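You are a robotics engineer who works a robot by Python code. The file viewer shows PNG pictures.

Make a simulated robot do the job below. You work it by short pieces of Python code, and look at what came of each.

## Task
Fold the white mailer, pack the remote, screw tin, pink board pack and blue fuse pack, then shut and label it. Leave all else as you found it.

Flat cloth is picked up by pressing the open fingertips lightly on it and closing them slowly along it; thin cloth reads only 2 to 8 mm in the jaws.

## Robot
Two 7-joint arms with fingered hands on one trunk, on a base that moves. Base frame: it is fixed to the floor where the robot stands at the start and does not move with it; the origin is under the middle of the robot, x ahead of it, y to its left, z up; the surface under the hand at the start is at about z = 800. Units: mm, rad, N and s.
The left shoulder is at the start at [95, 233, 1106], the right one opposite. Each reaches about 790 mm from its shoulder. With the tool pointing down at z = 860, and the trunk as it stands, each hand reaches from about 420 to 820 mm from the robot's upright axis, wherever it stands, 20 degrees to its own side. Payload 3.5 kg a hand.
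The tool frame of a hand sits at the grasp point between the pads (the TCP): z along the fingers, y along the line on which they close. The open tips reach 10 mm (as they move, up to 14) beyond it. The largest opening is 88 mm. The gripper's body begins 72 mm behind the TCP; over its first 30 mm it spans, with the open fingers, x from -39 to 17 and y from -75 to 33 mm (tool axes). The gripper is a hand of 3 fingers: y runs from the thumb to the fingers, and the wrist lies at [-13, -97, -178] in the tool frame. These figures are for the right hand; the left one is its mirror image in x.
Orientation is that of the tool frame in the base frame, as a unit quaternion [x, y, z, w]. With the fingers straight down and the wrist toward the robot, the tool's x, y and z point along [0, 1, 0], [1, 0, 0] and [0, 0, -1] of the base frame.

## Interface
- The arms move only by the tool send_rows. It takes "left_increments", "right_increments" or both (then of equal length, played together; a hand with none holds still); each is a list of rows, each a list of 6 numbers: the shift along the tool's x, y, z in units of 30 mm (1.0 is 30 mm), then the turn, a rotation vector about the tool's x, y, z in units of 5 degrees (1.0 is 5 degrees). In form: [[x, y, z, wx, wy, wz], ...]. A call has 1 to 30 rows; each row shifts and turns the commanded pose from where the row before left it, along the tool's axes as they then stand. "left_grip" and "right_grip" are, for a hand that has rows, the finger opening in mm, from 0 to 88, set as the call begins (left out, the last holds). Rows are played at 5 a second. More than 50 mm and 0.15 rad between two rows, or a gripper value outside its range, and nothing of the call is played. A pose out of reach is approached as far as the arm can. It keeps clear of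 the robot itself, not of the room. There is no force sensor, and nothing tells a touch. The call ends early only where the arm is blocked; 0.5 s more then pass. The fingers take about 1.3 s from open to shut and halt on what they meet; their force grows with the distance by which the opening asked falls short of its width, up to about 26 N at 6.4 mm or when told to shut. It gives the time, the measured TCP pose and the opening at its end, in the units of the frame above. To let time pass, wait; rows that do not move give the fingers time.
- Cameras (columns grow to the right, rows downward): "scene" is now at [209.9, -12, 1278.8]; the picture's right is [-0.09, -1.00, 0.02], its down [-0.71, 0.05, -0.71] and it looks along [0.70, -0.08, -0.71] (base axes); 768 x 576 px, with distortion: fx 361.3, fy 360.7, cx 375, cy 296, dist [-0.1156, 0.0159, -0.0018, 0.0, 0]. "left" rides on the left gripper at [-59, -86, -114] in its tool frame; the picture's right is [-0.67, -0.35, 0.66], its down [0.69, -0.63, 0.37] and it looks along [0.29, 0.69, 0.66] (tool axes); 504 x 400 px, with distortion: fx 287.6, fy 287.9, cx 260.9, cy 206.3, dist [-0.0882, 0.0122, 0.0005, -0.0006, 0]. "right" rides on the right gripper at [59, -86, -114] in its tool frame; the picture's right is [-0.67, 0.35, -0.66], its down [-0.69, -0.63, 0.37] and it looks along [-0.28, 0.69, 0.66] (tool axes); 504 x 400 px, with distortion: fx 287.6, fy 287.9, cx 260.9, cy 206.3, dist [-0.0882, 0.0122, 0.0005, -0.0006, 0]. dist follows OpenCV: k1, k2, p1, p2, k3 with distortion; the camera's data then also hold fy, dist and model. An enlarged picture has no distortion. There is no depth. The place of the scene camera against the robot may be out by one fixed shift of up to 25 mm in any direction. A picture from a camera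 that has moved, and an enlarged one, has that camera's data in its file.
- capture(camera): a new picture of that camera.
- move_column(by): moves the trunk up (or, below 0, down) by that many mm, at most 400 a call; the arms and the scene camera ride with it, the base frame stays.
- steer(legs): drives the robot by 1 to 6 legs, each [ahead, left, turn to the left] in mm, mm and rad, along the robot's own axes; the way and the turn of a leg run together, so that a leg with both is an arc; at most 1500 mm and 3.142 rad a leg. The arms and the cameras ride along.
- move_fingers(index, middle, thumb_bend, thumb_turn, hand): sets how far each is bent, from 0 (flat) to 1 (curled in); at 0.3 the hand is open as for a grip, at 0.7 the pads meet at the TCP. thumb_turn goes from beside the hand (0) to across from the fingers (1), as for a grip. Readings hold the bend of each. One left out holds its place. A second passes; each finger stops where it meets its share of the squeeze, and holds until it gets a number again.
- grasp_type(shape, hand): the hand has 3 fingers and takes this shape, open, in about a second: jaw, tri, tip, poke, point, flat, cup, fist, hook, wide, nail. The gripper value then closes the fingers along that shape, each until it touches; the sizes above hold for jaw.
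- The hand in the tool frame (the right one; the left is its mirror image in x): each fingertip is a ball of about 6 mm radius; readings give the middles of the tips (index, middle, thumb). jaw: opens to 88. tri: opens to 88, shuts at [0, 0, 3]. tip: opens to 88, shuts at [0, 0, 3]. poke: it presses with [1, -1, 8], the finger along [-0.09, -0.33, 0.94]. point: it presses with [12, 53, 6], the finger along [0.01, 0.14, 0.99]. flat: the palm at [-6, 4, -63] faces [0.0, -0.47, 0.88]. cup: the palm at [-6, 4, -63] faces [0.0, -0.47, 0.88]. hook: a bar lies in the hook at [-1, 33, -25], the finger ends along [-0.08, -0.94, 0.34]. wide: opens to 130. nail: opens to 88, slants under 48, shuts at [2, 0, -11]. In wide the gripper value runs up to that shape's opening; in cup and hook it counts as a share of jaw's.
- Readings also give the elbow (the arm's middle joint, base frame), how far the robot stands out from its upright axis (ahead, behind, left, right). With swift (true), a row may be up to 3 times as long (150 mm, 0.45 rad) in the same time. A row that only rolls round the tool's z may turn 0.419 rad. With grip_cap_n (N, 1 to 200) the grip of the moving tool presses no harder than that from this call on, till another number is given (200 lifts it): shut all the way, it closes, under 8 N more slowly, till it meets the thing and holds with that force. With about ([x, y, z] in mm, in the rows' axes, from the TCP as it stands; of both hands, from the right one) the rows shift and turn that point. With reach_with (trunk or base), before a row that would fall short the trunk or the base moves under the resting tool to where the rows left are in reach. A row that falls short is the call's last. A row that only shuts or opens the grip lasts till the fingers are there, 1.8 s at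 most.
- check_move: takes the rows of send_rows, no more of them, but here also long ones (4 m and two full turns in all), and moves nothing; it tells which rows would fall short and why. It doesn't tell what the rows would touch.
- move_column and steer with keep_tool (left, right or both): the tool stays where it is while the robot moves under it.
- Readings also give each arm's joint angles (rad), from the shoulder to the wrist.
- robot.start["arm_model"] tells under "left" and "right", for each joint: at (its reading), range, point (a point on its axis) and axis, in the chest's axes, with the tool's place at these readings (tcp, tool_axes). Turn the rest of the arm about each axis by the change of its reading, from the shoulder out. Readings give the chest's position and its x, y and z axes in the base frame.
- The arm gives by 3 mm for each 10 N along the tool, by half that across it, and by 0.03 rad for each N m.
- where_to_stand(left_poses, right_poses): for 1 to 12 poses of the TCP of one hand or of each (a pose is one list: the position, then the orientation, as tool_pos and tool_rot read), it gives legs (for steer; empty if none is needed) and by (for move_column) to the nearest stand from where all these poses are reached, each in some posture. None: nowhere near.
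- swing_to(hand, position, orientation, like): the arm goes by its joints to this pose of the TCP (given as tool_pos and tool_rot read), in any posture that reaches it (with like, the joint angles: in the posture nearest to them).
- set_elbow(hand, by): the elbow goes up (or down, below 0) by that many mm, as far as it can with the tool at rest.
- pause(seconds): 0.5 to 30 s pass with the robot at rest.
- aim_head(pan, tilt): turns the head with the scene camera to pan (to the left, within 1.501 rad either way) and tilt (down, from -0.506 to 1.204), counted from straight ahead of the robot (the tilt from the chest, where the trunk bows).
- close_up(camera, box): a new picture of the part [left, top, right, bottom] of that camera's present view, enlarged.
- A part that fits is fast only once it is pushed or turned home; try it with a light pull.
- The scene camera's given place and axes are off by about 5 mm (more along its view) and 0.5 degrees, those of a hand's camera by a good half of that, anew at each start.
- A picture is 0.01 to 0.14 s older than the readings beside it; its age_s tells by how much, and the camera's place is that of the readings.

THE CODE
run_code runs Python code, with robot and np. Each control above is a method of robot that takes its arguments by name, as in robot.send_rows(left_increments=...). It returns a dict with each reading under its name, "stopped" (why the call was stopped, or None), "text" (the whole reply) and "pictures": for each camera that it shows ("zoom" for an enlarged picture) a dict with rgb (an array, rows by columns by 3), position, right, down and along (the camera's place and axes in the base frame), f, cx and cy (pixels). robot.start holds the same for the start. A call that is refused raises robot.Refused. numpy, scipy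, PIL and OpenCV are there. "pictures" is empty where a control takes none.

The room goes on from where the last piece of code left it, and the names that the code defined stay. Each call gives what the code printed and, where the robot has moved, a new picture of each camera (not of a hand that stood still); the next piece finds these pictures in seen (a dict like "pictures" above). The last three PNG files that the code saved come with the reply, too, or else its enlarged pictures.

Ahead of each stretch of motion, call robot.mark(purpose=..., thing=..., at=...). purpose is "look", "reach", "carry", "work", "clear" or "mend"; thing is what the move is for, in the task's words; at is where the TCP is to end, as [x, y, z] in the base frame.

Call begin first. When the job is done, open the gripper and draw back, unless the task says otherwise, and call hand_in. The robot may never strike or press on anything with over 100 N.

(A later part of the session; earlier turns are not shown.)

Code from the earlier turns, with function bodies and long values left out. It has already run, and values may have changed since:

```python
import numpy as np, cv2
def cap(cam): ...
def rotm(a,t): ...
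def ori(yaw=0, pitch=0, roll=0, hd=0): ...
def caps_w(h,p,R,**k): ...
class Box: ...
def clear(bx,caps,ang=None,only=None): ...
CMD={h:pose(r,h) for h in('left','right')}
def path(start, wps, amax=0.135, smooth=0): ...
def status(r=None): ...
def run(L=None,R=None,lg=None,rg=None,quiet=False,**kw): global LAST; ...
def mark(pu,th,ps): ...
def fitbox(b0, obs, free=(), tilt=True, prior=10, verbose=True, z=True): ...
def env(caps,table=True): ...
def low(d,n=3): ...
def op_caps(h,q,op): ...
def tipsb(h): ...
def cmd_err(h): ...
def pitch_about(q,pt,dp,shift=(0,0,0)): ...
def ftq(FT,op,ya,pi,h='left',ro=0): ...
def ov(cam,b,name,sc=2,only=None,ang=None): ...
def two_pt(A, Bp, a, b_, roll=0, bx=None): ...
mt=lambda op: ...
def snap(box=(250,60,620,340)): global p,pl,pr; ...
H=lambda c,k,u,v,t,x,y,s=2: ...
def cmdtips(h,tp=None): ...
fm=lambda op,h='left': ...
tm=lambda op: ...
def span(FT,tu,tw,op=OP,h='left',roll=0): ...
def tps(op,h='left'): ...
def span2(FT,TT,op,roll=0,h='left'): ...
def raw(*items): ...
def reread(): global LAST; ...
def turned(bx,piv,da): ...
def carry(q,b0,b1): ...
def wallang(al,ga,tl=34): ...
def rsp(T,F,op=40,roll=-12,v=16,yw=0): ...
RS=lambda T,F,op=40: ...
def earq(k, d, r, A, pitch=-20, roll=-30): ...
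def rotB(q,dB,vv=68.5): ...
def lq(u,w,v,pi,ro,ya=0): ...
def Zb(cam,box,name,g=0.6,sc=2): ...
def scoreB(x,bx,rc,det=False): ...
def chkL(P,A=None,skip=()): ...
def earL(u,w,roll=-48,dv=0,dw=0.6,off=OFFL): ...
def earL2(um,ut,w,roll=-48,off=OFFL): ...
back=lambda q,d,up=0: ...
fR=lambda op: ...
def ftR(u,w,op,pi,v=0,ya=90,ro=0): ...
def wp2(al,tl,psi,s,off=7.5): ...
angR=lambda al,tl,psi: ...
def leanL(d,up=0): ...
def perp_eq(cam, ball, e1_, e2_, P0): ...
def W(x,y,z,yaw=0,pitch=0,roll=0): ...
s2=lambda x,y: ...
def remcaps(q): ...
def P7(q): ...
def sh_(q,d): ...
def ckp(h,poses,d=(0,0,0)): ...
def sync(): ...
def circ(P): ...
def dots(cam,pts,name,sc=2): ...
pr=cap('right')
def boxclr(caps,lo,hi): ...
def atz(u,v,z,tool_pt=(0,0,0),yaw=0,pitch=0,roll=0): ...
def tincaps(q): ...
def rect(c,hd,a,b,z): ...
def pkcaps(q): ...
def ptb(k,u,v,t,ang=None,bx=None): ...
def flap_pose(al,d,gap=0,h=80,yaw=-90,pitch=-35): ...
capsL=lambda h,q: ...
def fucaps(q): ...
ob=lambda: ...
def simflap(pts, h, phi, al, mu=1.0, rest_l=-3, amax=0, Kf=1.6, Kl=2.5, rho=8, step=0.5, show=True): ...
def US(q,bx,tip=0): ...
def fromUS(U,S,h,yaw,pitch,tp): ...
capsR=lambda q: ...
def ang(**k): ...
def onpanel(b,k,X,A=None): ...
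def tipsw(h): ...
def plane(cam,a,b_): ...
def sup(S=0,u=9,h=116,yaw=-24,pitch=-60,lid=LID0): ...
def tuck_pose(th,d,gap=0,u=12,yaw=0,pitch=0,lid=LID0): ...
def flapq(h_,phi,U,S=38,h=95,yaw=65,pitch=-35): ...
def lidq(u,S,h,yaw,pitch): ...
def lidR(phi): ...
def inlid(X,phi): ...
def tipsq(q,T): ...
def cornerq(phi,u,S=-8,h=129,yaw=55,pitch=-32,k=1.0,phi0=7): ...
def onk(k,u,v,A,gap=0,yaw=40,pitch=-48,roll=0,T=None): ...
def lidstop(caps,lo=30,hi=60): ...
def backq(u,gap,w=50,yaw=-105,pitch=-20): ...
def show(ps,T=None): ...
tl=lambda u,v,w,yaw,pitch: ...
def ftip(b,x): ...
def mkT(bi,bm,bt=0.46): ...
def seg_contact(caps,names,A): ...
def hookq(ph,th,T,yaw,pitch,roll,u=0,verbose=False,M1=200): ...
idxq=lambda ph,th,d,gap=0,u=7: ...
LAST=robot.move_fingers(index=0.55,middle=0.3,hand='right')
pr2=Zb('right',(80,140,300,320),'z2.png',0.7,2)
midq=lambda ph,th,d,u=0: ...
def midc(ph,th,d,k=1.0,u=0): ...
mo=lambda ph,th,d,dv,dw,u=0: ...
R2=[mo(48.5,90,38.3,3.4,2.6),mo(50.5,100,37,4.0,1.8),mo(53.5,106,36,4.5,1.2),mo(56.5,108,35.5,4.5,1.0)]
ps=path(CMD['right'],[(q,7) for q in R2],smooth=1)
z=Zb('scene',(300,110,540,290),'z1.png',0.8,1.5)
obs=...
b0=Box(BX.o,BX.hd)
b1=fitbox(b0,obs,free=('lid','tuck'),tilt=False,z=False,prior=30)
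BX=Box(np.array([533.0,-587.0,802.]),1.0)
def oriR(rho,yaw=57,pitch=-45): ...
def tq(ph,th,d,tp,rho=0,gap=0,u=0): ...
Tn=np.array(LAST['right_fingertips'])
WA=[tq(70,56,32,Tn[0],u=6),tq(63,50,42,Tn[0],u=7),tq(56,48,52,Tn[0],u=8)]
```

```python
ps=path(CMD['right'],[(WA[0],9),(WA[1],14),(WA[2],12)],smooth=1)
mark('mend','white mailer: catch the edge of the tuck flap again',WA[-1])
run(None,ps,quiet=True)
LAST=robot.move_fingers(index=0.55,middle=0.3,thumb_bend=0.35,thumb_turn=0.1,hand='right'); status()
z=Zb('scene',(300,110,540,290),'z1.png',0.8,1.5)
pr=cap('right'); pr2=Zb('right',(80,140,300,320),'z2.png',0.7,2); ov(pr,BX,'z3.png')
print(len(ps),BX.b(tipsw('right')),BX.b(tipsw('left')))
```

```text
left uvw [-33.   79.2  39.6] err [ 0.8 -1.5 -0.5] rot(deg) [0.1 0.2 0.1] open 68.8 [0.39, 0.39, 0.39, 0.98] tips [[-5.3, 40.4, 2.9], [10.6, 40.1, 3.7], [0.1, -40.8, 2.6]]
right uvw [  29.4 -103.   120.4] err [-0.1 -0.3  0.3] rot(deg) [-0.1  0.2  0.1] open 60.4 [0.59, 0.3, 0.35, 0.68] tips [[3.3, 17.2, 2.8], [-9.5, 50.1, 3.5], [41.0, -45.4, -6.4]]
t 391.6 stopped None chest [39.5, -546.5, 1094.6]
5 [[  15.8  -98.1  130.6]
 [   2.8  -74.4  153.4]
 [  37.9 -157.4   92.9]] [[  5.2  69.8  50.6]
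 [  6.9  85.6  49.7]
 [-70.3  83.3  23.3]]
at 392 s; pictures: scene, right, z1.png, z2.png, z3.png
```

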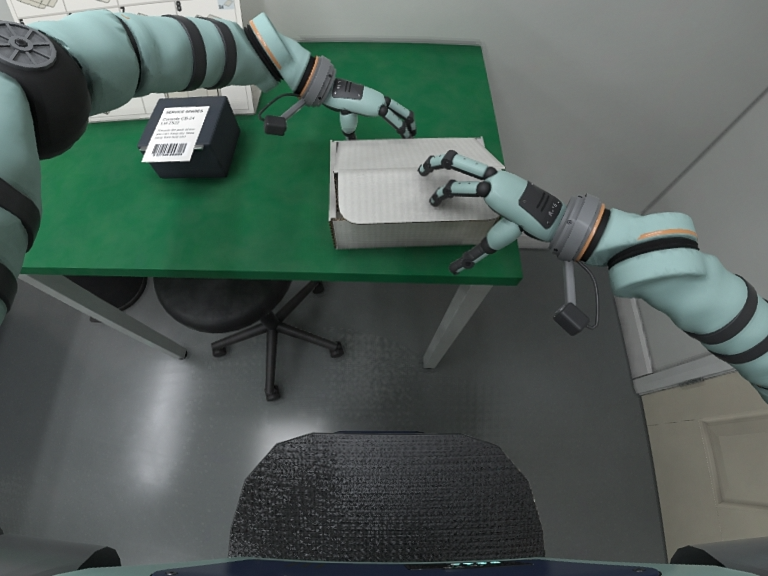

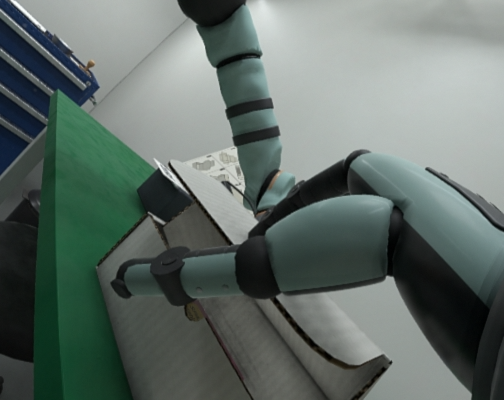

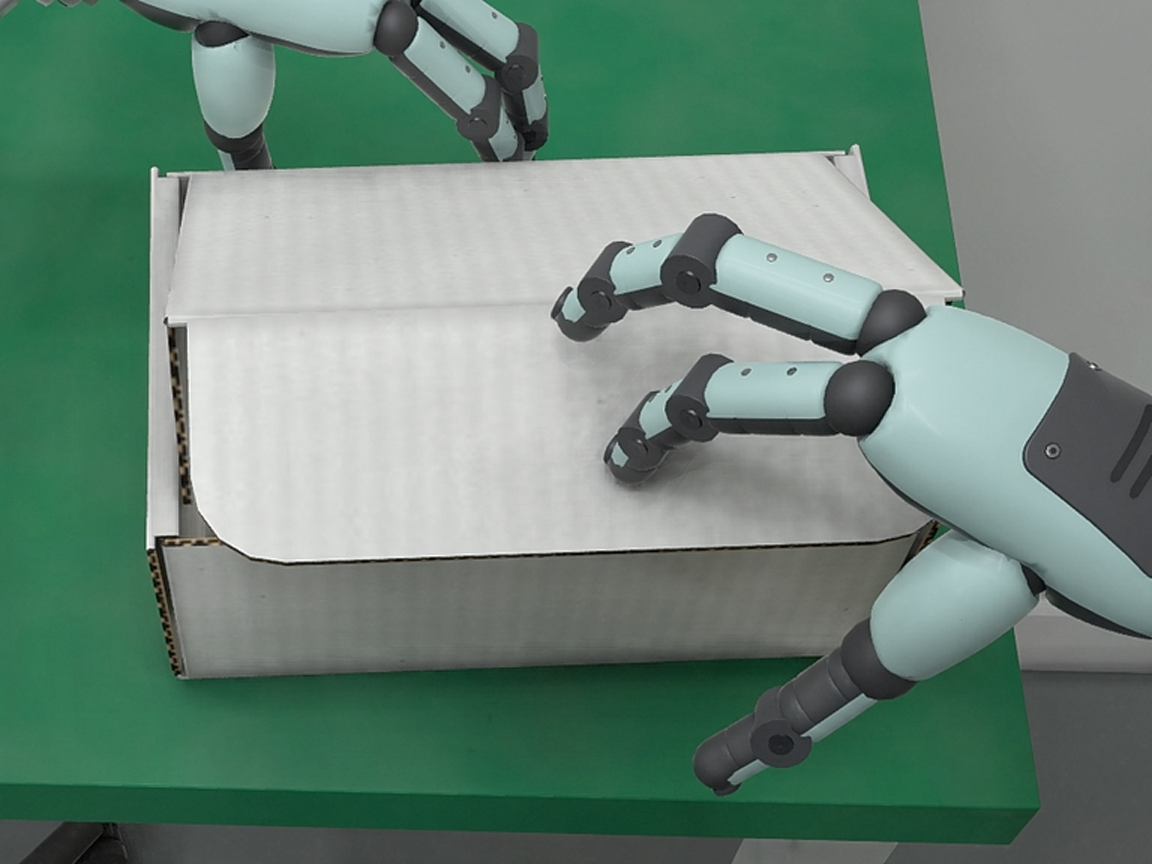

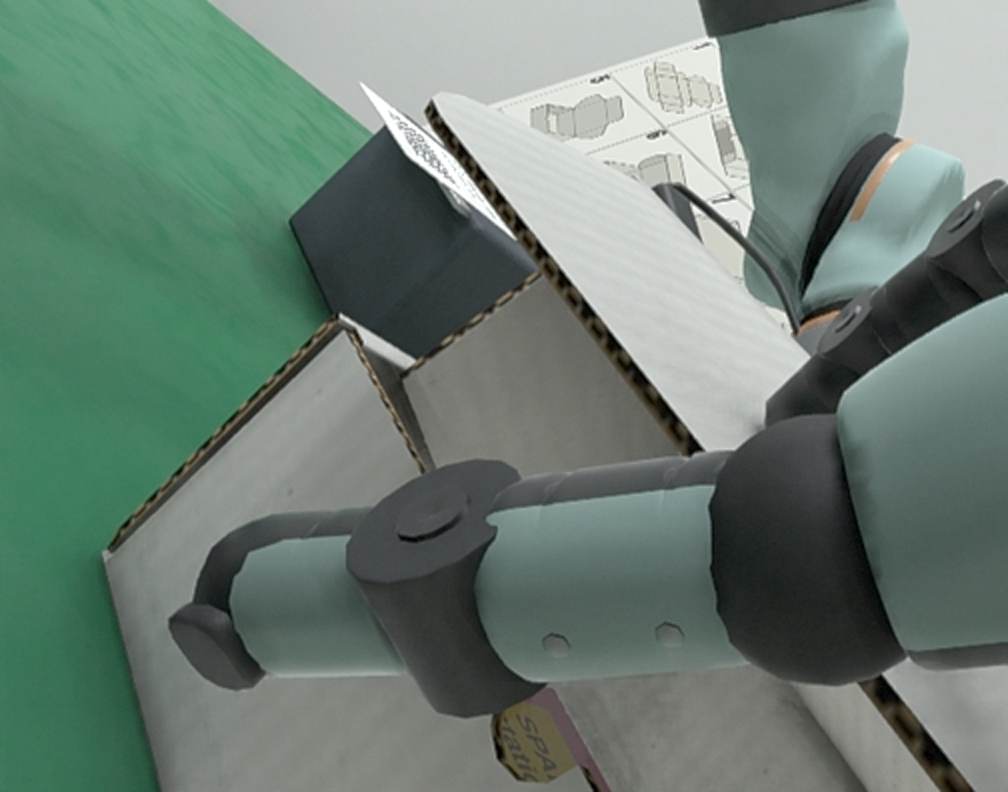

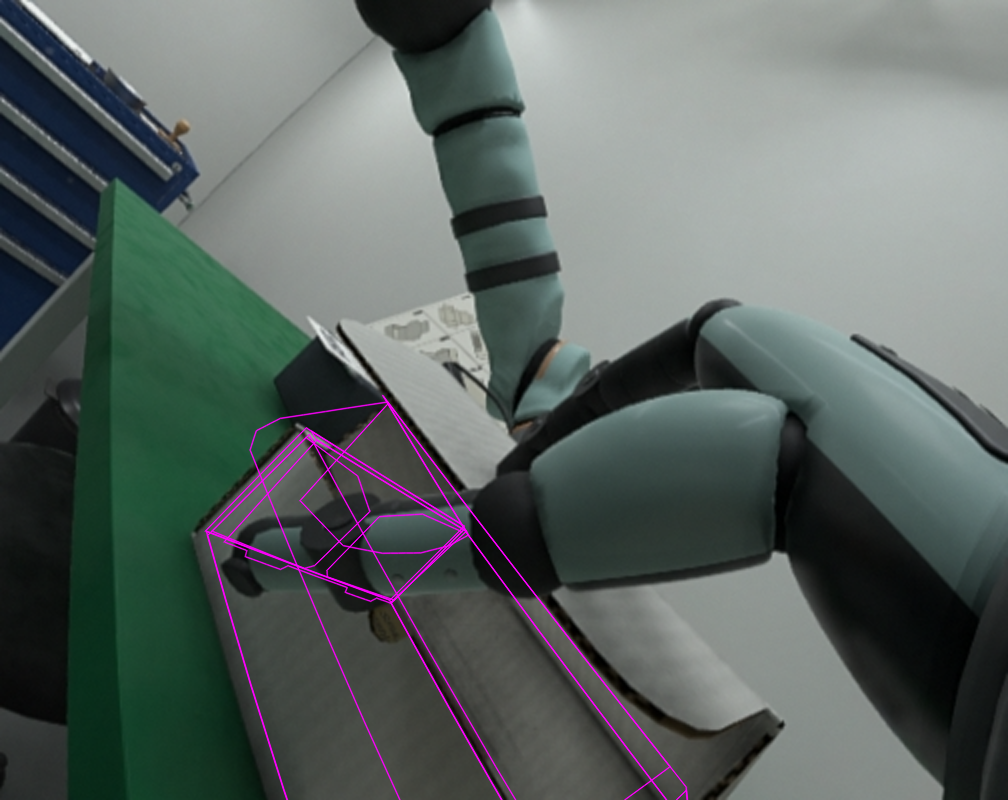

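```python
r_=robot.capture(camera='right'); print([k for k in r_ if k!='pictures']); print(r_['text'][:900])
print(LAST['text'][:1500])
obs=[H(pr2,'oL',-108,-70.5,0,104,556),H(pr2,'tuck',-74,336,1.5,429,112),H(pr2,'F',-105,-138,1.5,345,324),H(pr,'lid',98,272,1.5,779,718),H(pr,'tuck',74,336,1.5,652,718),
     H(z,'F',-105,-138,1.5,160,541,1.5),H(z,'oL',-108,-70.5,0,177,678,1.5),H(z,'tuck',-74,336,1.5,288,564,1.5),H(z,'tuck',74,336,1.5,880,541,1.5),H(z,'lid',-98,272,1.5,167,320,1.5),H(z,'lid',98,272,1.5,962,293,1.5),H(z,'B',-105,138,1.5,159,173,1.5),H(z,'B',105,138,1.5,850,151,1.5)]
b0=Box(BX.o,BX.hd); b0.ang=ang(lid=60,tuck=45)
b1=fitbox(b0,obs,free=('lid','tuck'),tilt=False,z=False,prior=30)
print(onpanel(b1,'tuck',tipsw('right'))-[0,272,0]); print(b1.b(tipsw('left')))
```

```text
['stopped', 'text', 'taken']
taken
time: 391.6
left_tool_pos: [611.6, -552.6, 841.6]
left_tool_rot: [0.984, -0.044, -0.007, 0.172]
left_opening: 68.8
left_shape: jaw
left_bend: [0.39, 0.39, 0.39, 0.98]
left_fingertips: [[-5.3, 40.4, 2.9], [10.6, 40.1, 3.7], [0.1, -40.8, 2.6]]
left_joint angles: [1.778, 0.553, -2.026, 0.902, -0.098, 1.087, 1.028]
left_elbow: [402.4, -284.8, 1108.6]
right_tool_pos: [430.5, -618.2, 922.4]
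right_tool_rot: [0.254, 0.888, 0.369, 0.104]
right_opening: 60.4
right_shape: fingers
right_bend: [0.59, 0.3, 0.35, 0.68]
right_fingertips: [[3.3, 17.2, 2.8], [-9.5, 50.1, 3.5], [41.0, -45.4, -6.4]]
right_joint angles: [0.473, 0.993, -0.499, 2.367, 1.03, -0.459, 0.236]
right_elbow: [178.4, -1023.0, 924.6]
trunk travel left (down, up): [-174.0, 280.0]
robot x, y, heading: [1.2, -543.6, -0.019]
stands out: [688.0, 257.0, 343.0, 547.0]
chest position: [39.5, -546.5, 1094.6]
chest axes: [[0.9778, -0.0156, -0.2092], [0.0161, 0.9999, 0.0006], [0.2091, -0.0039, 0.9779]]
head pan, tilt: [0.002, 0.951]
o [ 529.8 -589.4  802. ] rel [ 2.3 -3.3  0. ] hd 2.3 tilt [0. 0. 0.] {'oL': 90.0, 'tL': 90.0, 'iL': 90.0, 'F': 91.0, 'B': 91.0, 'eBR': 87.4, 'eFR': 87.0, 'lid': 59.8, 'dR': 90.0, 'oR': 90.0, 'eFL': 90.0, 'eBL': 90.0, 'tR': 90.0, 'iR': 90.0, 'dL': 90.0, 'tuck': 43.2}
res [ 3.6  3.   2.7  0.8 14.4  3.3  1.   3.2  2.1  0.4  1.2  3.4  4.3]
[[ 11.3  46.6  -5.7]
 [ -1.1  17.9 -22. ]
 [ 32.  113.8  16.4]]
[[  4.5  72.9  50.6]
 [  6.6  88.7  49.7]
 [-70.6  88.2  23.3]]
at 392 s; pictures: none, as the robot has not moved
```

```python
BX=Box(np.array([528.6,-589.0,802.]),2.2); BX.ang=dict(b1.ang)
Tn=np.array(LAST['right_fingertips']); Tn[0]=[4,20,3]
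WB=[tq(57.5,42,60,Tn[0],u=11),tq(55,41,73,Tn[0],u=10,gap=-4)]
print([np.round(BX.b(q[0]),1).tolist() for q in [CMD['right']]+WB], BX.b(tipsq(WB[1],Tn)))
ps=path(CMD['right'],[(WB[0],9),(WB[1],7)],smooth=1)
mark('mend','white mailer: catch the edge of the tuck flap again',WB[-1])
run(None,ps)
z=Zb('scene',(300,110,540,290),'z1.png',0.8,1.5)
pr=cap('right'); pr2=Zb('right',(80,140,300,320),'z2.png',0.7,2); ov(pr,BX,'z3.png')
print(len(ps),BX.b(tipsw('right')),BX.b(tipsw('left')))
```

```text
[[25.5, -98.9, 120.1], [26.8, -111.4, 124.2], [25.8, -120.7, 127.3]] [[  10.  -115.2  139.3]
 [  -0.8  -92.1  160.2]
 [  34.2 -175.    99.7]]
left uvw [-33.1  84.1  39.3] err [ 0.8 -1.8 -0.8] rot(deg) [ 0.   0.2 -0.1] open 68.8 [0.39, 0.39, 0.39, 0.98] tips [[-5.3, 40.4, 2.9], [10.6, 40.1, 3.7], [0.1, -40.8, 2.6]]
right uvw [  26.2 -121.3  126.1] err [ 0.3 -0.6 -1.2] rot(deg) [-0.3  0.1 -0.2] open 86.7 [0.56, 0.3, 0.35, 0.29] tips [[2.8, 22.3, 2.6], [-9.5, 50.1, 3.5], [77.8, -33.6, -35.6]]
t 392.8 stopped None chest [39.4, -547.8, 1092.1]
3 [[   9.9 -113.9  140. ]
 [  -0.3  -92.4  159. ]
 [  24.5 -213.2  127.9]] [[  4.9  73.8  50.3]
 [  6.9  89.6  49.4]
 [-70.3  89.1  23. ]]
at 393 s; pictures: scene, right, z1.png, z2.png, z3.png
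```

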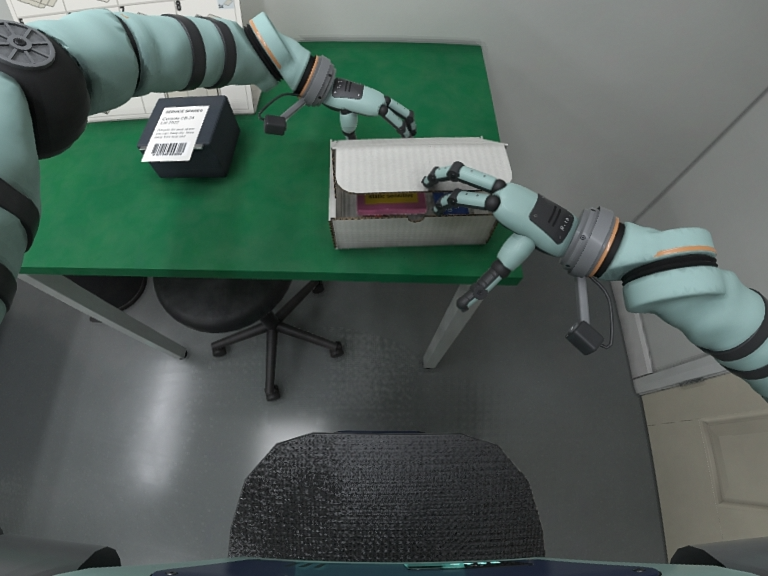

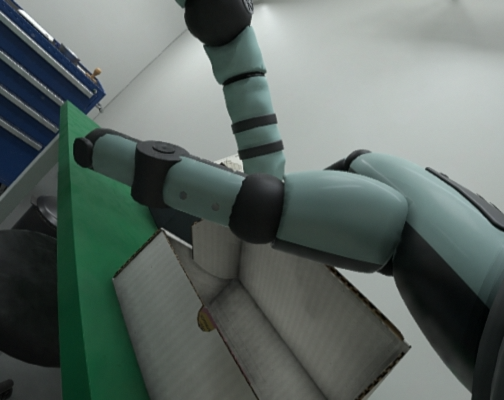

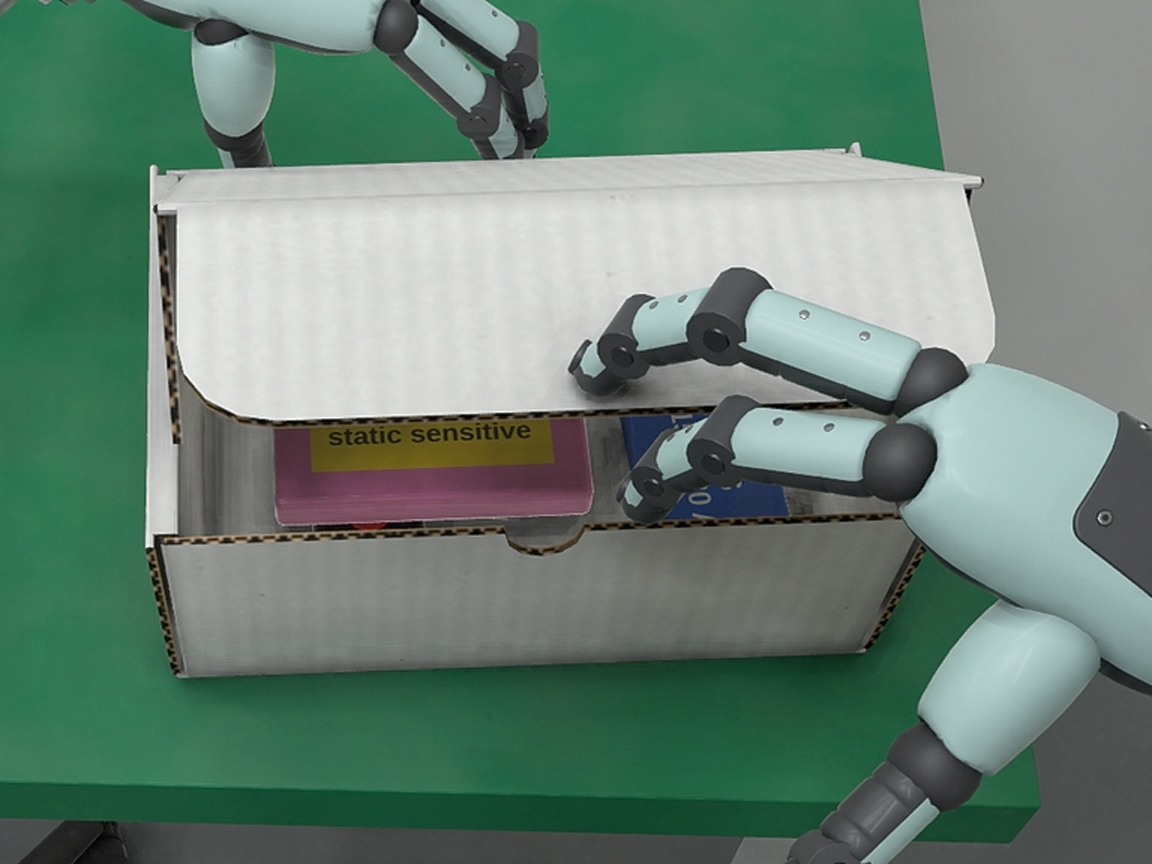

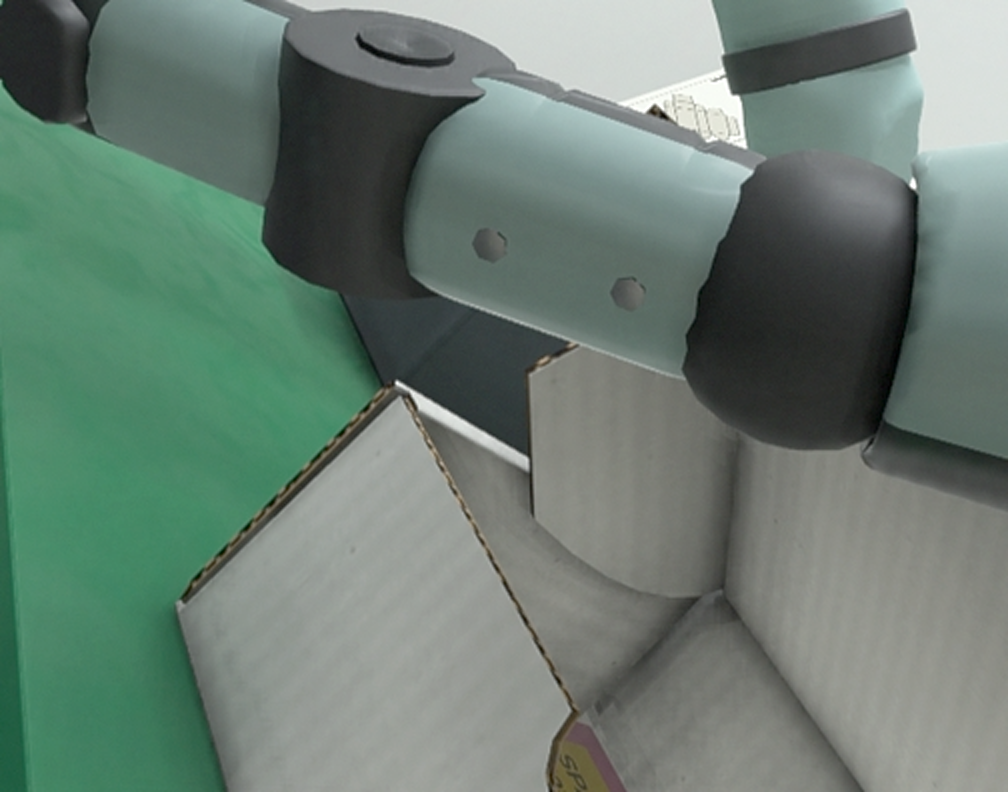

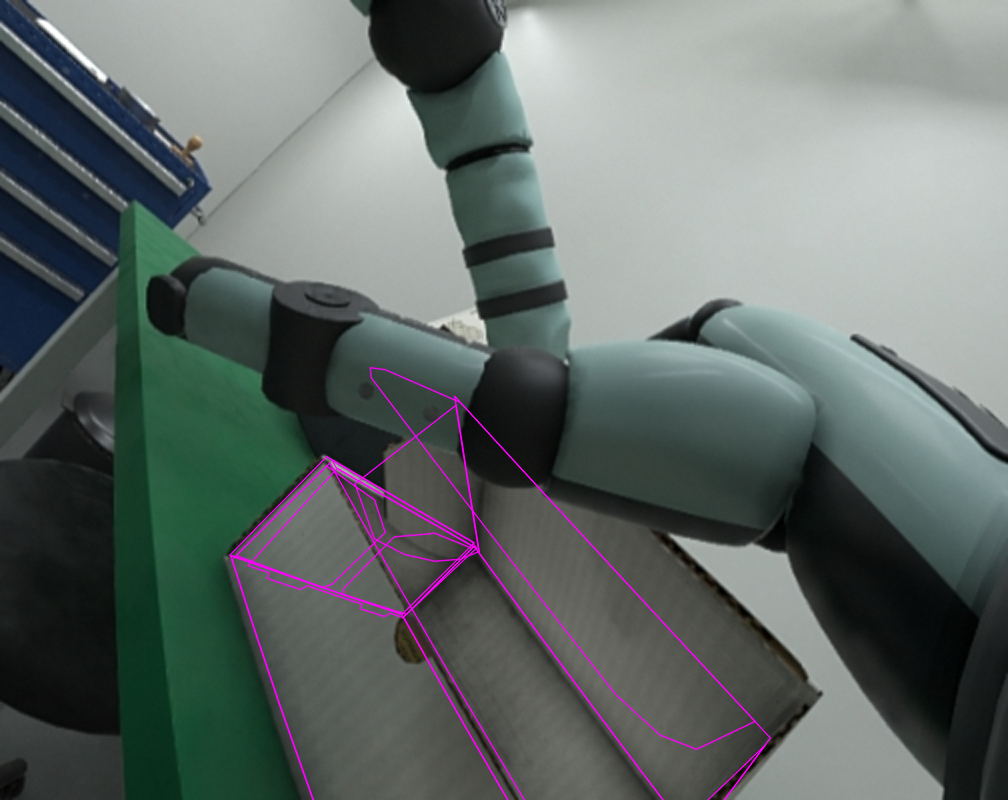

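```python
obs=[H(pr2,'oL',-108,-70.5,0,178,606),H(pr2,'F',-105,-138,1.5,403,391),H(pr,'lid',98,272,1.5,817,688),H(pr2,'dL',-158,245,1.5,530,371),
     H(z,'F',-105,-138,1.5,160,540,1.5),H(z,'oL',-108,-70.5,0,177,677,1.5),H(z,'oR',108,-70.5,0,866,653,1.5),H(z,'tuck',-74,336,1.5,270,422,1.5),H(z,'lid',-98,272,1.5,156,207,1.5),H(z,'lid',98,272,1.5,981,181,1.5),H(z,'B',-105,138,1.5,159,172,1.5),H(z,'B',105,138,1.5,850,149,1.5)]
b0=Box(BX.o,BX.hd); b0.ang=ang(lid=51,tuck=42)
b1=fitbox(b0,obs,free=('lid','tuck'),tilt=False,z=False,prior=30)
print(onpanel(b1,'tuck',tipsw('right'))-[0,272,0]); print(b1.b(tipsw('left')))
BX.ang['lid']=b1.ang['lid'];BX.ang['tuck']=b1.ang['tuck']
TK=np.array([[4.5,23,2.6],[-9,48.5,4],[86,-26,-55]])
def hk(ph,th,rho,T=TK,u=0,push=0,verbose=True):
    A=ang(lid=ph,tuck=th)
    for d in np.arange(63,10,-0.25):
        q=tq(ph,th,d,T[1],rho,0,u); c=caps_w('right',*q,tips=T); g,cp,n,P=seg_contact(c,('idx','idxtip'),A)
        if g<=0: break
    e=ptb('tuck',0,336,0,A); f=np.array([0,70,62])-e; f/=np.linalg.norm(f); q=(q[0]+BX.R@f*push,q[1])
    it=onpanel(BX,'tuck',tipsq(q,T)[0]-BX.R@f*push,A)-[0,272,0]
    if verbose: print((ph,th,rho),'d',d,'idx d,t',it[1:],'edge',np.round(e[1:]),low(clear(BX,[x for x in c if x[0] not in('idx','idxtip','midtip','mid')],A),1),low(clear(BX,[x for x in c if x[0] in('idx','idxtip')],A,only=['F']),1),low(env(caps_w('right',*q,tips=T)),1),'TCP',np.round(BX.b(q[0])))
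    return q
HK=[(50,43,0,1),(49,55,5,2),(47,68,15,3),(45,80,25,4),(43,92,34,4.5),(42,104,43,5),(48,106,47,5),(54,106,49,5)]
RH=[hk(a,b,r,push=pu) for a,b,r,pu in HK]
for ph,th,rho in [(60,106,48),(66,104,45),(66,104,38)]:
    q=tq(ph,th,40,TK[1],rho,-4); print((ph,th,rho),low(env(caps_w('right',*q,tips=TK)),1),np.round(BX.b(q[0])))
print(ckp('right',RH+[tq(66,104,40,TK[1],45,-4)]))
```

```text
o [ 528.8 -588.9  802. ] rel [-0.1  0.2  0. ] hd 2.1 tilt [0. 0. 0.] {'oL': 90.0, 'tL': 90.0, 'iL': 90.0, 'F': 91.0, 'B': 91.0, 'eBR': 87.4, 'eFR': 87.0, 'lid': 49.0, 'dR': 90.0, 'oR': 90.0, 'eFL': 90.0, 'eBL': 90.0, 'tR': 90.0, 'iR': 90.0, 'dL': 90.0, 'tuck': 39.7}
res [4.6 2.3 1.6 2.8 2.5 1.4 0.3 2.1 0.8 1.3 2.6 4.1]
[[ 10.2  80.2  17.5]
 [ -0.   58.8  -1.5]
 [ 25.  179.4  30.1]]
[[  4.8  73.7  50.3]
 [  6.8  89.4  49.4]
 [-70.4  88.8  23. ]]
(50, 43, 0) d 47.0 idx d,t [69.8  9.2] edge [-99. 151.] [('tuck', 30.3, 'palm')] [('F', 73.0, 'idxtip')] [('table', 135.3, 'idxtip')] TCP [  26. -110.  126.]
(49, 55, 5) d 46.25 idx d,t [70.6  6.7] edge [-96. 141.] [('tuck', 32.0, 'palm')] [('F', 63.2, 'idxtip')] [('table', 126.0, 'idxtip')] TCP [  26. -104.  117.]
(47, 68, 15) d 46.0 idx d,t [70.5  6.3] edge [-89. 132.] [('tuck', 32.2, 'palm')] [('F', 52.1, 'idxtip')] [('table', 104.3, 'wrist')] TCP [ 26. -91. 107.]
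(45, 80, 25) d 46.0 idx d,t [70.5  6.3] edge [-80. 126.] [('tuck', 32.2, 'palm')] [('F', 42.6, 'idxtip')] [('table', 80.2, 'wrist')] TCP [ 26. -78. 100.]
(43, 92, 34) d 45.75 idx d,t [70.5  5.9] edge [-70. 121.] [('tuck', 32.5, 'palm')] [('F', 36.1, 'idxtip')] [('table', 47.6, 'cam')] TCP [ 26. -63.  95.]
(42, 104, 43) d 45.25 idx d,t [70.4  5. ] edge [-59. 115.] [('F', 29.2, 'thenar')] [('F', 31.7, 'idxtip')] [('table', 14.5, 'cam')] TCP [ 26. -48.  90.]
(48, 106, 47) d 44.5 idx d,t [70.4  3.2] edge [-61. 100.] [('F', 23.8, 'thenar')] [('F', 17.9, 'idxtip')] [('table', 9.1, 'cam')] TCP [ 26. -49.  77.]
(54, 106, 49) d 44.0 idx d,t [70.5  1.4] edge [-63.  86.] [('F', 25.6, 'thenar')] [('F', 4.3, 'idxtip')] [('table', 2.6, 'wrist')] TCP [ 26. -52.  65.]
(60, 106, 48) [('table', -4.8, 'wrist')] [ 26. -56.  55.]
(66, 104, 45) [('table', -8.5, 'wrist')] [ 26. -62.  41.]
(66, 104, 38) [('table', 4.0, 'wrist')] [ 26. -67.  41.]
every row is in reach
at 393 s; pictures: scene
```

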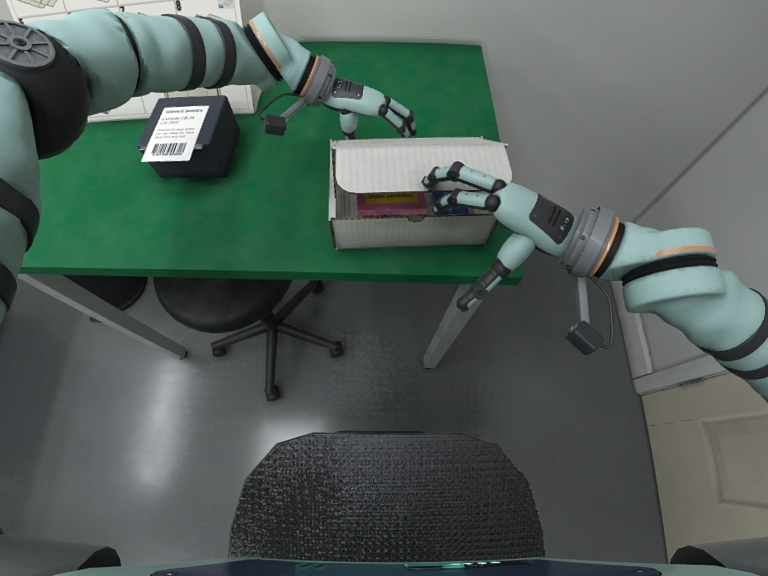

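```python
def oriR(rho):
    r,s=(rho if isinstance(rho,tuple) else (rho,0))
    return rotm(BX.R[:,1],-np.radians(s))@rotm(BX.R[:,0],np.radians(r))@ori(57,-45,0,BX.hd)
def ntool(ph,th,rho):
    A=ang(lid=ph,tuck=th); return np.round(oriR(rho).T@BX.R@(ptb('tuck',0,300,1,A)-ptb('tuck',0,300,0,A)),2)
HK=[(50,43,(0,0),1),(49,55,(5,0),2),(47,68,(15,3),3),(45,80,(25,7),4),(43,92,(35,11),4.5),(42,104,(44,15),5),(48,106,(48,18),5),(53,106,(50,20),5)]
RH=[]
for a,b,r,pu in HK: RH.append(hk(a,b,r,push=pu)); print('    n',ntool(a,b,r),'wrist',np.round(BX.b(RH[-1][0]+RH[-1][1]@np.array([-13,-97,-178]))))
for ph,th,rho in [(60,106,(49,22)),(66,104,(47,24))]:
    q=tq(ph,th,42,TK[1],rho,-4); print((ph,th,rho),low(env(caps_w('right',*q,tips=TK)),1),np.round(BX.b(q[0])),ntool(ph,th,rho))
print(ckp('right',RH+[q]))
```

```text
(50, 43, (0, 0)) d 47.0 idx d,t [69.8  9.2] edge [-99. 151.] [('tuck', 30.3, 'palm')] [('F', 73.0, 'idxtip')] [('table', 135.3, 'idxtip')] TCP [  26. -110.  126.]
    n [-0.1 -0.7  0.7] wrist [ 196. -205.  184.]
(49, 55, (5, 0)) d 46.25 idx d,t [70.6  6.7] edge [-96. 141.] [('tuck', 32.0, 'palm')] [('F', 63.2, 'idxtip')] [('table', 126.0, 'idxtip')] TCP [  26. -104.  117.]
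    n [-0.1 -0.6  0.8] wrist [ 196. -203.  165.]
(47, 68, (15, 3)) d 46.0 idx d,t [70.3  5.9] edge [-89. 132.] [('tuck', 34.8, 'palm')] [('F', 52.5, 'idxtip')] [('table', 112.4, 'wrist')] TCP [ 28. -91. 109.]
    n [-0.1 -0.6  0.8] wrist [ 196. -198.  148.]
(45, 80, (25, 7)) d 46.5 idx d,t [70.3  5.3] edge [-80. 126.] [('tuck', 37.5, 'palm')] [('F', 43.6, 'idxtip')] [('table', 88.3, 'cam')] TCP [ 31. -78. 103.]
    n [-0.1 -0.6  0.8] wrist [ 198. -188.  136.]
(43, 92, (35, 11)) d 47.25 idx d,t [70.3  4.8] edge [-70. 121.] [('tuck', 37.3, 'thenar')] [('F', 37.0, 'idxtip')] [('table', 56.6, 'cam')] TCP [ 34. -63. 100.]
    n [-0.1 -0.5  0.8] wrist [ 202. -174.  125.]
(42, 104, (44, 15)) d 48.0 idx d,t [70.3  3.7] edge [-59. 115.] [('tuck', 36.1, 'thenar')] [('F', 32.3, 'idxtip')] [('table', 27.1, 'cam')] TCP [ 36. -49.  96.]
    n [-0.1 -0.5  0.8] wrist [ 207. -157.  116.]
(48, 106, (48, 18)) d 48.25 idx d,t [70.3  2. ] edge [-61. 100.] [('F', 32.6, 'thenar')] [('F', 18.2, 'idxtip')] [('table', 13.6, 'cam')] TCP [ 38. -50.  84.]
    n [-0.2 -0.5  0.9] wrist [ 210. -156.  106.]
(53, 106, (50, 20)) d 48.5 idx d,t [70.4  0.7] edge [-63.  89.] [('F', 31.0, 'thenar')] [('F', 6.7, 'idxtip')] [('table', 6.9, 'cam')] TCP [ 39. -52.  74.]
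    n [-0.2 -0.5  0.9] wrist [ 211. -157.   99.]
(60, 106, (49, 22)) [('table', 10.2, 'cam')] [ 40. -56.  66.] [-0.4 -0.4  0.8]
(66, 104, (47, 24)) [('table', 14.3, 'thumb')] [ 41. -61.  53.] [-0.4 -0.3  0.8]
every row is in reach
at 393 s; pictures: scene
```

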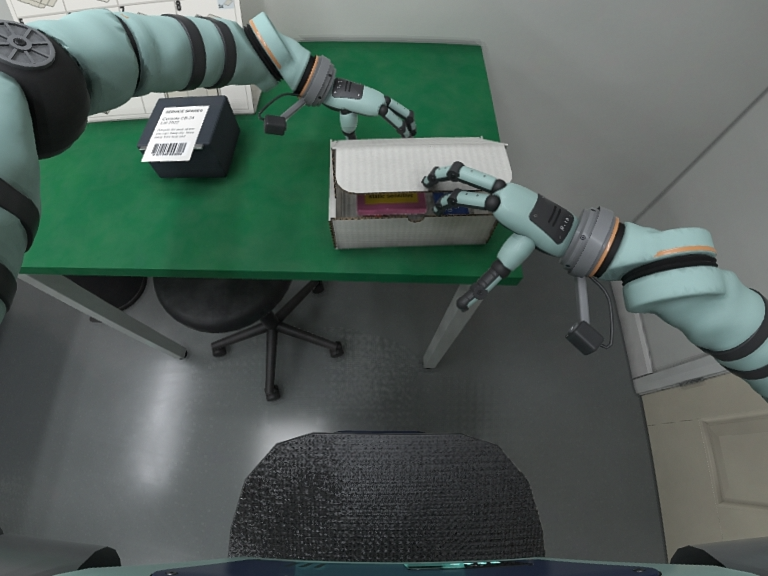

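```python
HK=[(49,42,(0,0),1),(48,55,(5,0),2),(46,68,(15,3),3),(44,80,(25,7),4),(42,92,(35,11),4.5),(41,104,(43,15),5)]
RH=[hk(a,b,r,push=pu,verbose=False) for a,b,r,pu in HK]
ps=path(CMD['right'],[(q,9) for q in RH],amax=0.09,smooth=1)
mark('work','white mailer: fold the tuck flap in',RH[-1])
run(None,ps)
z=Zb('scene',(300,110,540,290),'z1.png',0.8,1.5)
pr=cap('right'); pl=cap('left'); A0=BX.ang; BX.ang=ang(lid=41,tuck=104); ov(pr,BX,'z2.png'); ov(pl,BX,'z3.png')
print(len(ps),BX.b(tipsw('right')),BX.b(tipsw('left')))
```

```text
left uvw [-33.3  84.5  39.6] err [ 0.6 -1.4 -0.5] rot(deg) [-0.   0.2  0.1] open 69.0 [0.39, 0.39, 0.39, 0.98] tips [[-5.3, 40.4, 2.9], [10.6, 40.1, 3.7], [0.1, -40.8, 2.6]]
right uvw [ 36.7 -51.2  99.6] err [ 0.5 -2.8  1.7] rot(deg) [0.2 0.4 0.5] open 99.6 [0.51, 0.28, 0.35, 0.15] tips [[2.6, 27.4, 3.3], [-13.4, 51.5, 4.1], [87.2, -24.9, -54.0]]
t 395.5 stopped None chest [39.5, -547.6, 1092.1]
11 [[  12.9  -56.1  113.1]
 [   0.   -50.7  138.4]
 [  50.8 -140.6   45.3]] [[  4.7  74.4  50.6]
 [  6.7  90.2  49.7]
 [-70.5  89.3  23.3]]
at 396 s; pictures: scene, right, z1.png, z2.png, z3.png
```

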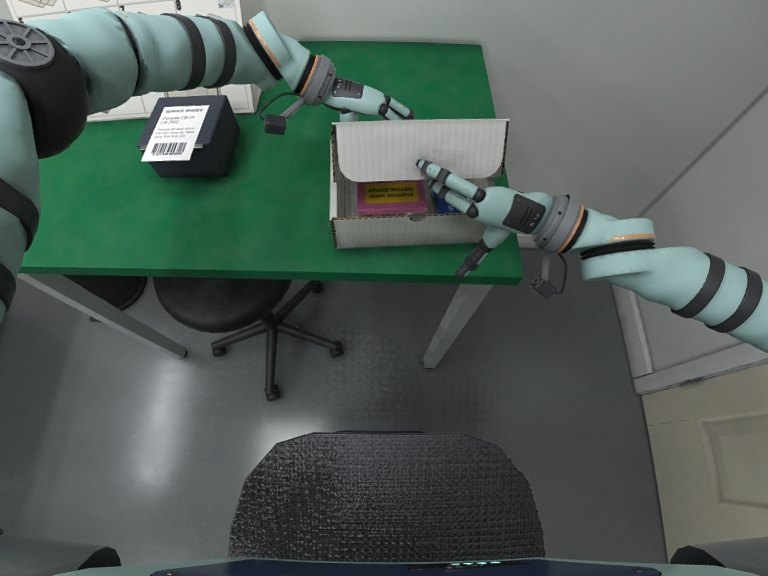

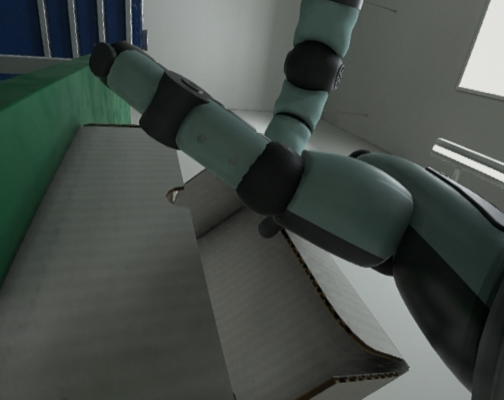

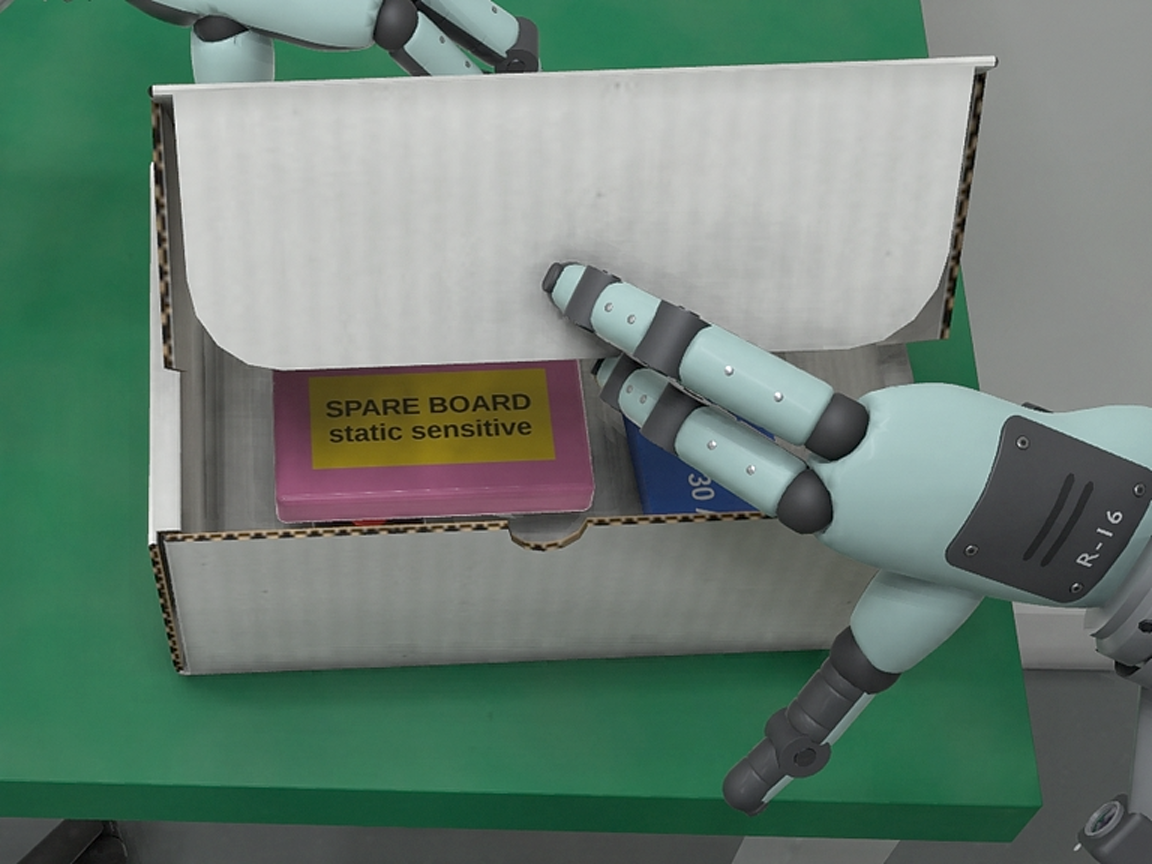

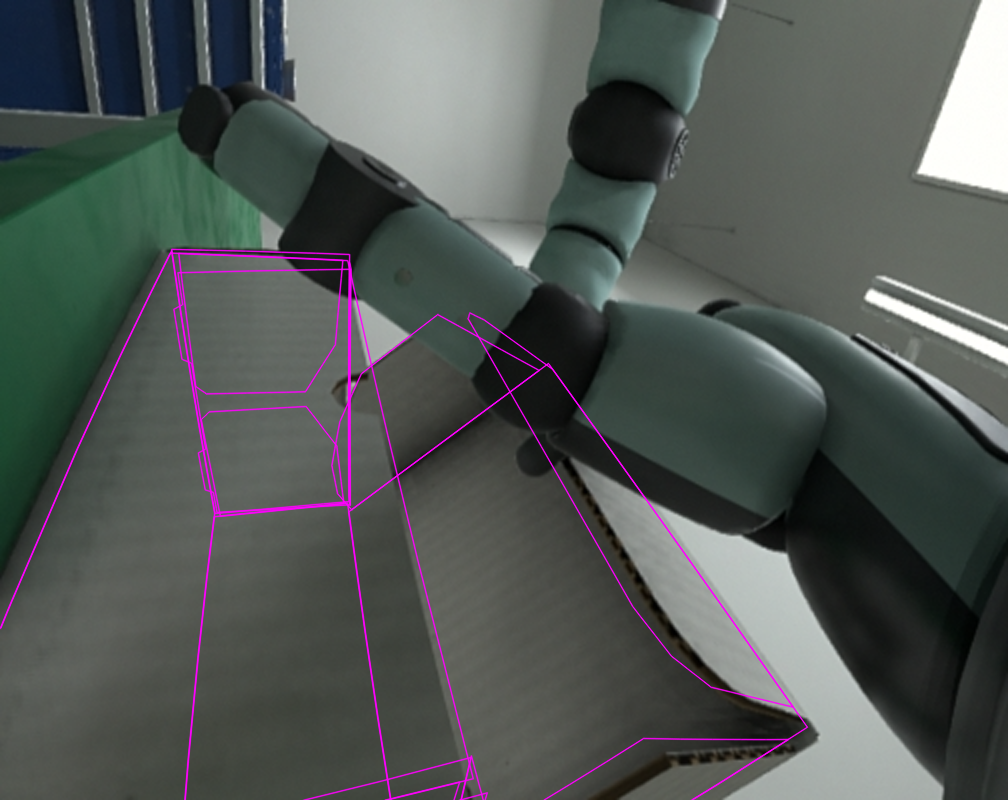

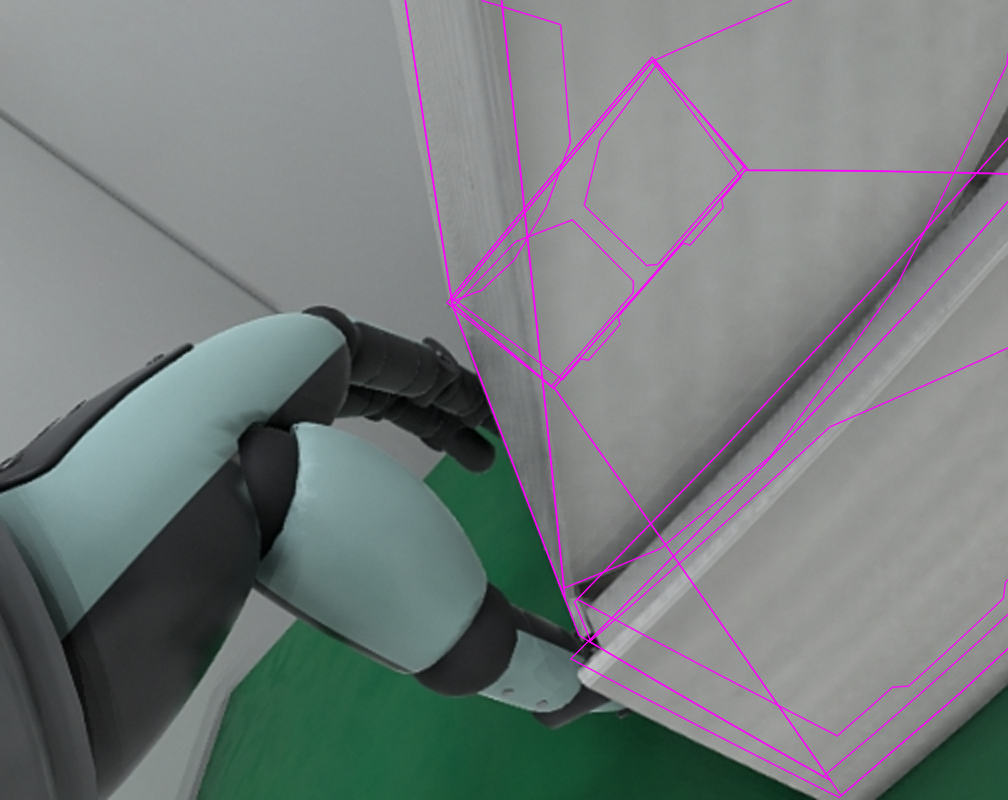

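```python
obs=[H(pr,'oL',-108,-70.5,0,166,249),H(pr,'lid',98,272,1.5,814,735),H(pr,'dR',158,245,1.5,668,760),H(pr,'tuck',74,336,1.5,668,640),
     H(z,'F',-105,-138,1.5,163,537,1.5),H(z,'oL',-108,-70.5,0,181,673,1.5),H(z,'tuck',-74,336,1.5,269,368,1.5),H(z,'tuck',74,336,1.5,850,348,1.5),H(z,'lid',-98,272,1.5,151,91,1.5),H(z,'lid',98,272,1.5,995,62,1.5),H(z,'dL',-158,245,1.5,170,368,1.5),H(z,'dR',158,245,1.5,945,338,1.5)]
b0=Box(BX.o,BX.hd); b0.ang=ang(lid=41,tuck=100)
b1=fitbox(b0,obs,free=('lid','tuck'),tilt=False,z=False,prior=30)
print(onpanel(b1,'tuck',tipsw('right'))-[0,272,0]); print(b1.b(tipsw('left')))
b2=fitbox(b0,obs[4:],free=('lid','tuck'),tilt=False,z=False,prior=30)
b3=fitbox(b0,obs[:3]+obs[4:],free=('lid','tuck'),tilt=False,z=False,prior=30)
ov(pr,b3,'z2.png'); ov(z,b3,'z1.png',1.5)
for ph in (41,50,56,60,62): print(ph,ptb('tuck',0,336,0,ang(lid=ph,tuck=b3.ang['tuck'])))
print(ptb('F',0,-138,0),ptb('F',0,-138,3))
```

```text
o [ 529.2 -590.3  802. ] rel [1.3 0.6 0. ] hd 2.0 tilt [0. 0. 0.] {'oL': 90.0, 'tL': 90.0, 'iL': 90.0, 'F': 91.0, 'B': 91.0, 'eBR': 87.4, 'eFR': 87.0, 'lid': 38.2, 'dR': 90.0, 'oR': 90.0, 'eFL': 90.0, 'eBL': 90.0, 'tR': 90.0, 'iR': 90.0, 'dL': 90.0, 'tuck': 106.1}
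res [2.7 0.8 4.1 7.1 3.4 1.9 0.8 1.5 0.6 0.1 2.5 2.5]
[[ 11.7  72.8   2.3]
 [ -1.2  48.9  -7.8]
 [ 49.9 176.6 -28.5]]
[[  3.2  73.8  50.6]
 [  5.1  89.6  49.7]
 [-72.   88.5  23.3]]
o [ 531.  -589.9  802. ] rel [0.9 2.4 0. ] hd 1.9 tilt [0. 0. 0.] {'oL': 90.0, 'tL': 90.0, 'iL': 90.0, 'F': 91.0, 'B': 91.0, 'eBR': 87.4, 'eFR': 87.0, 'lid': 38.8, 'dR': 90.0, 'oR': 90.0, 'eFL': 90.0, 'eBL': 90.0, 'tR': 90.0, 'iR': 90.0, 'dL': 90.0, 'tuck': 105.8}
res [1.9 1.2 0.3 0.5 0.2 1.2 2.3 3.7]
o [ 529.2 -590.1  802. ] rel [1.2 0.6 0. ] hd 2.0 tilt [0. 0. 0.] {'oL': 90.0, 'tL': 90.0, 'iL': 90.0, 'F': 91.0, 'B': 91.0, 'eBR': 87.4, 'eFR': 87.0, 'lid': 38.2, 'dR': 90.0, 'oR': 90.0, 'eFL': 90.0, 'eBL': 90.0, 'tR': 90.0, 'iR': 90.0, 'dL': 90.0, 'tuck': 107.0}
res [2.8 0.6 4.5 3.2 2.  0.6 1.  0.4 0.4 2.3 2.8]
41 [  0.  -55.1 115. ]
50 [  0.  -60.7  95. ]
56 [  0.  -62.7  81.4]
60 [  0.  -63.2  72.2]
62 [  0.  -63.2  67.6]
[  0.  -70.3  69.5] [  0.  -67.3  69.5]
at 396 s; pictures: z2.png, z1.png
```

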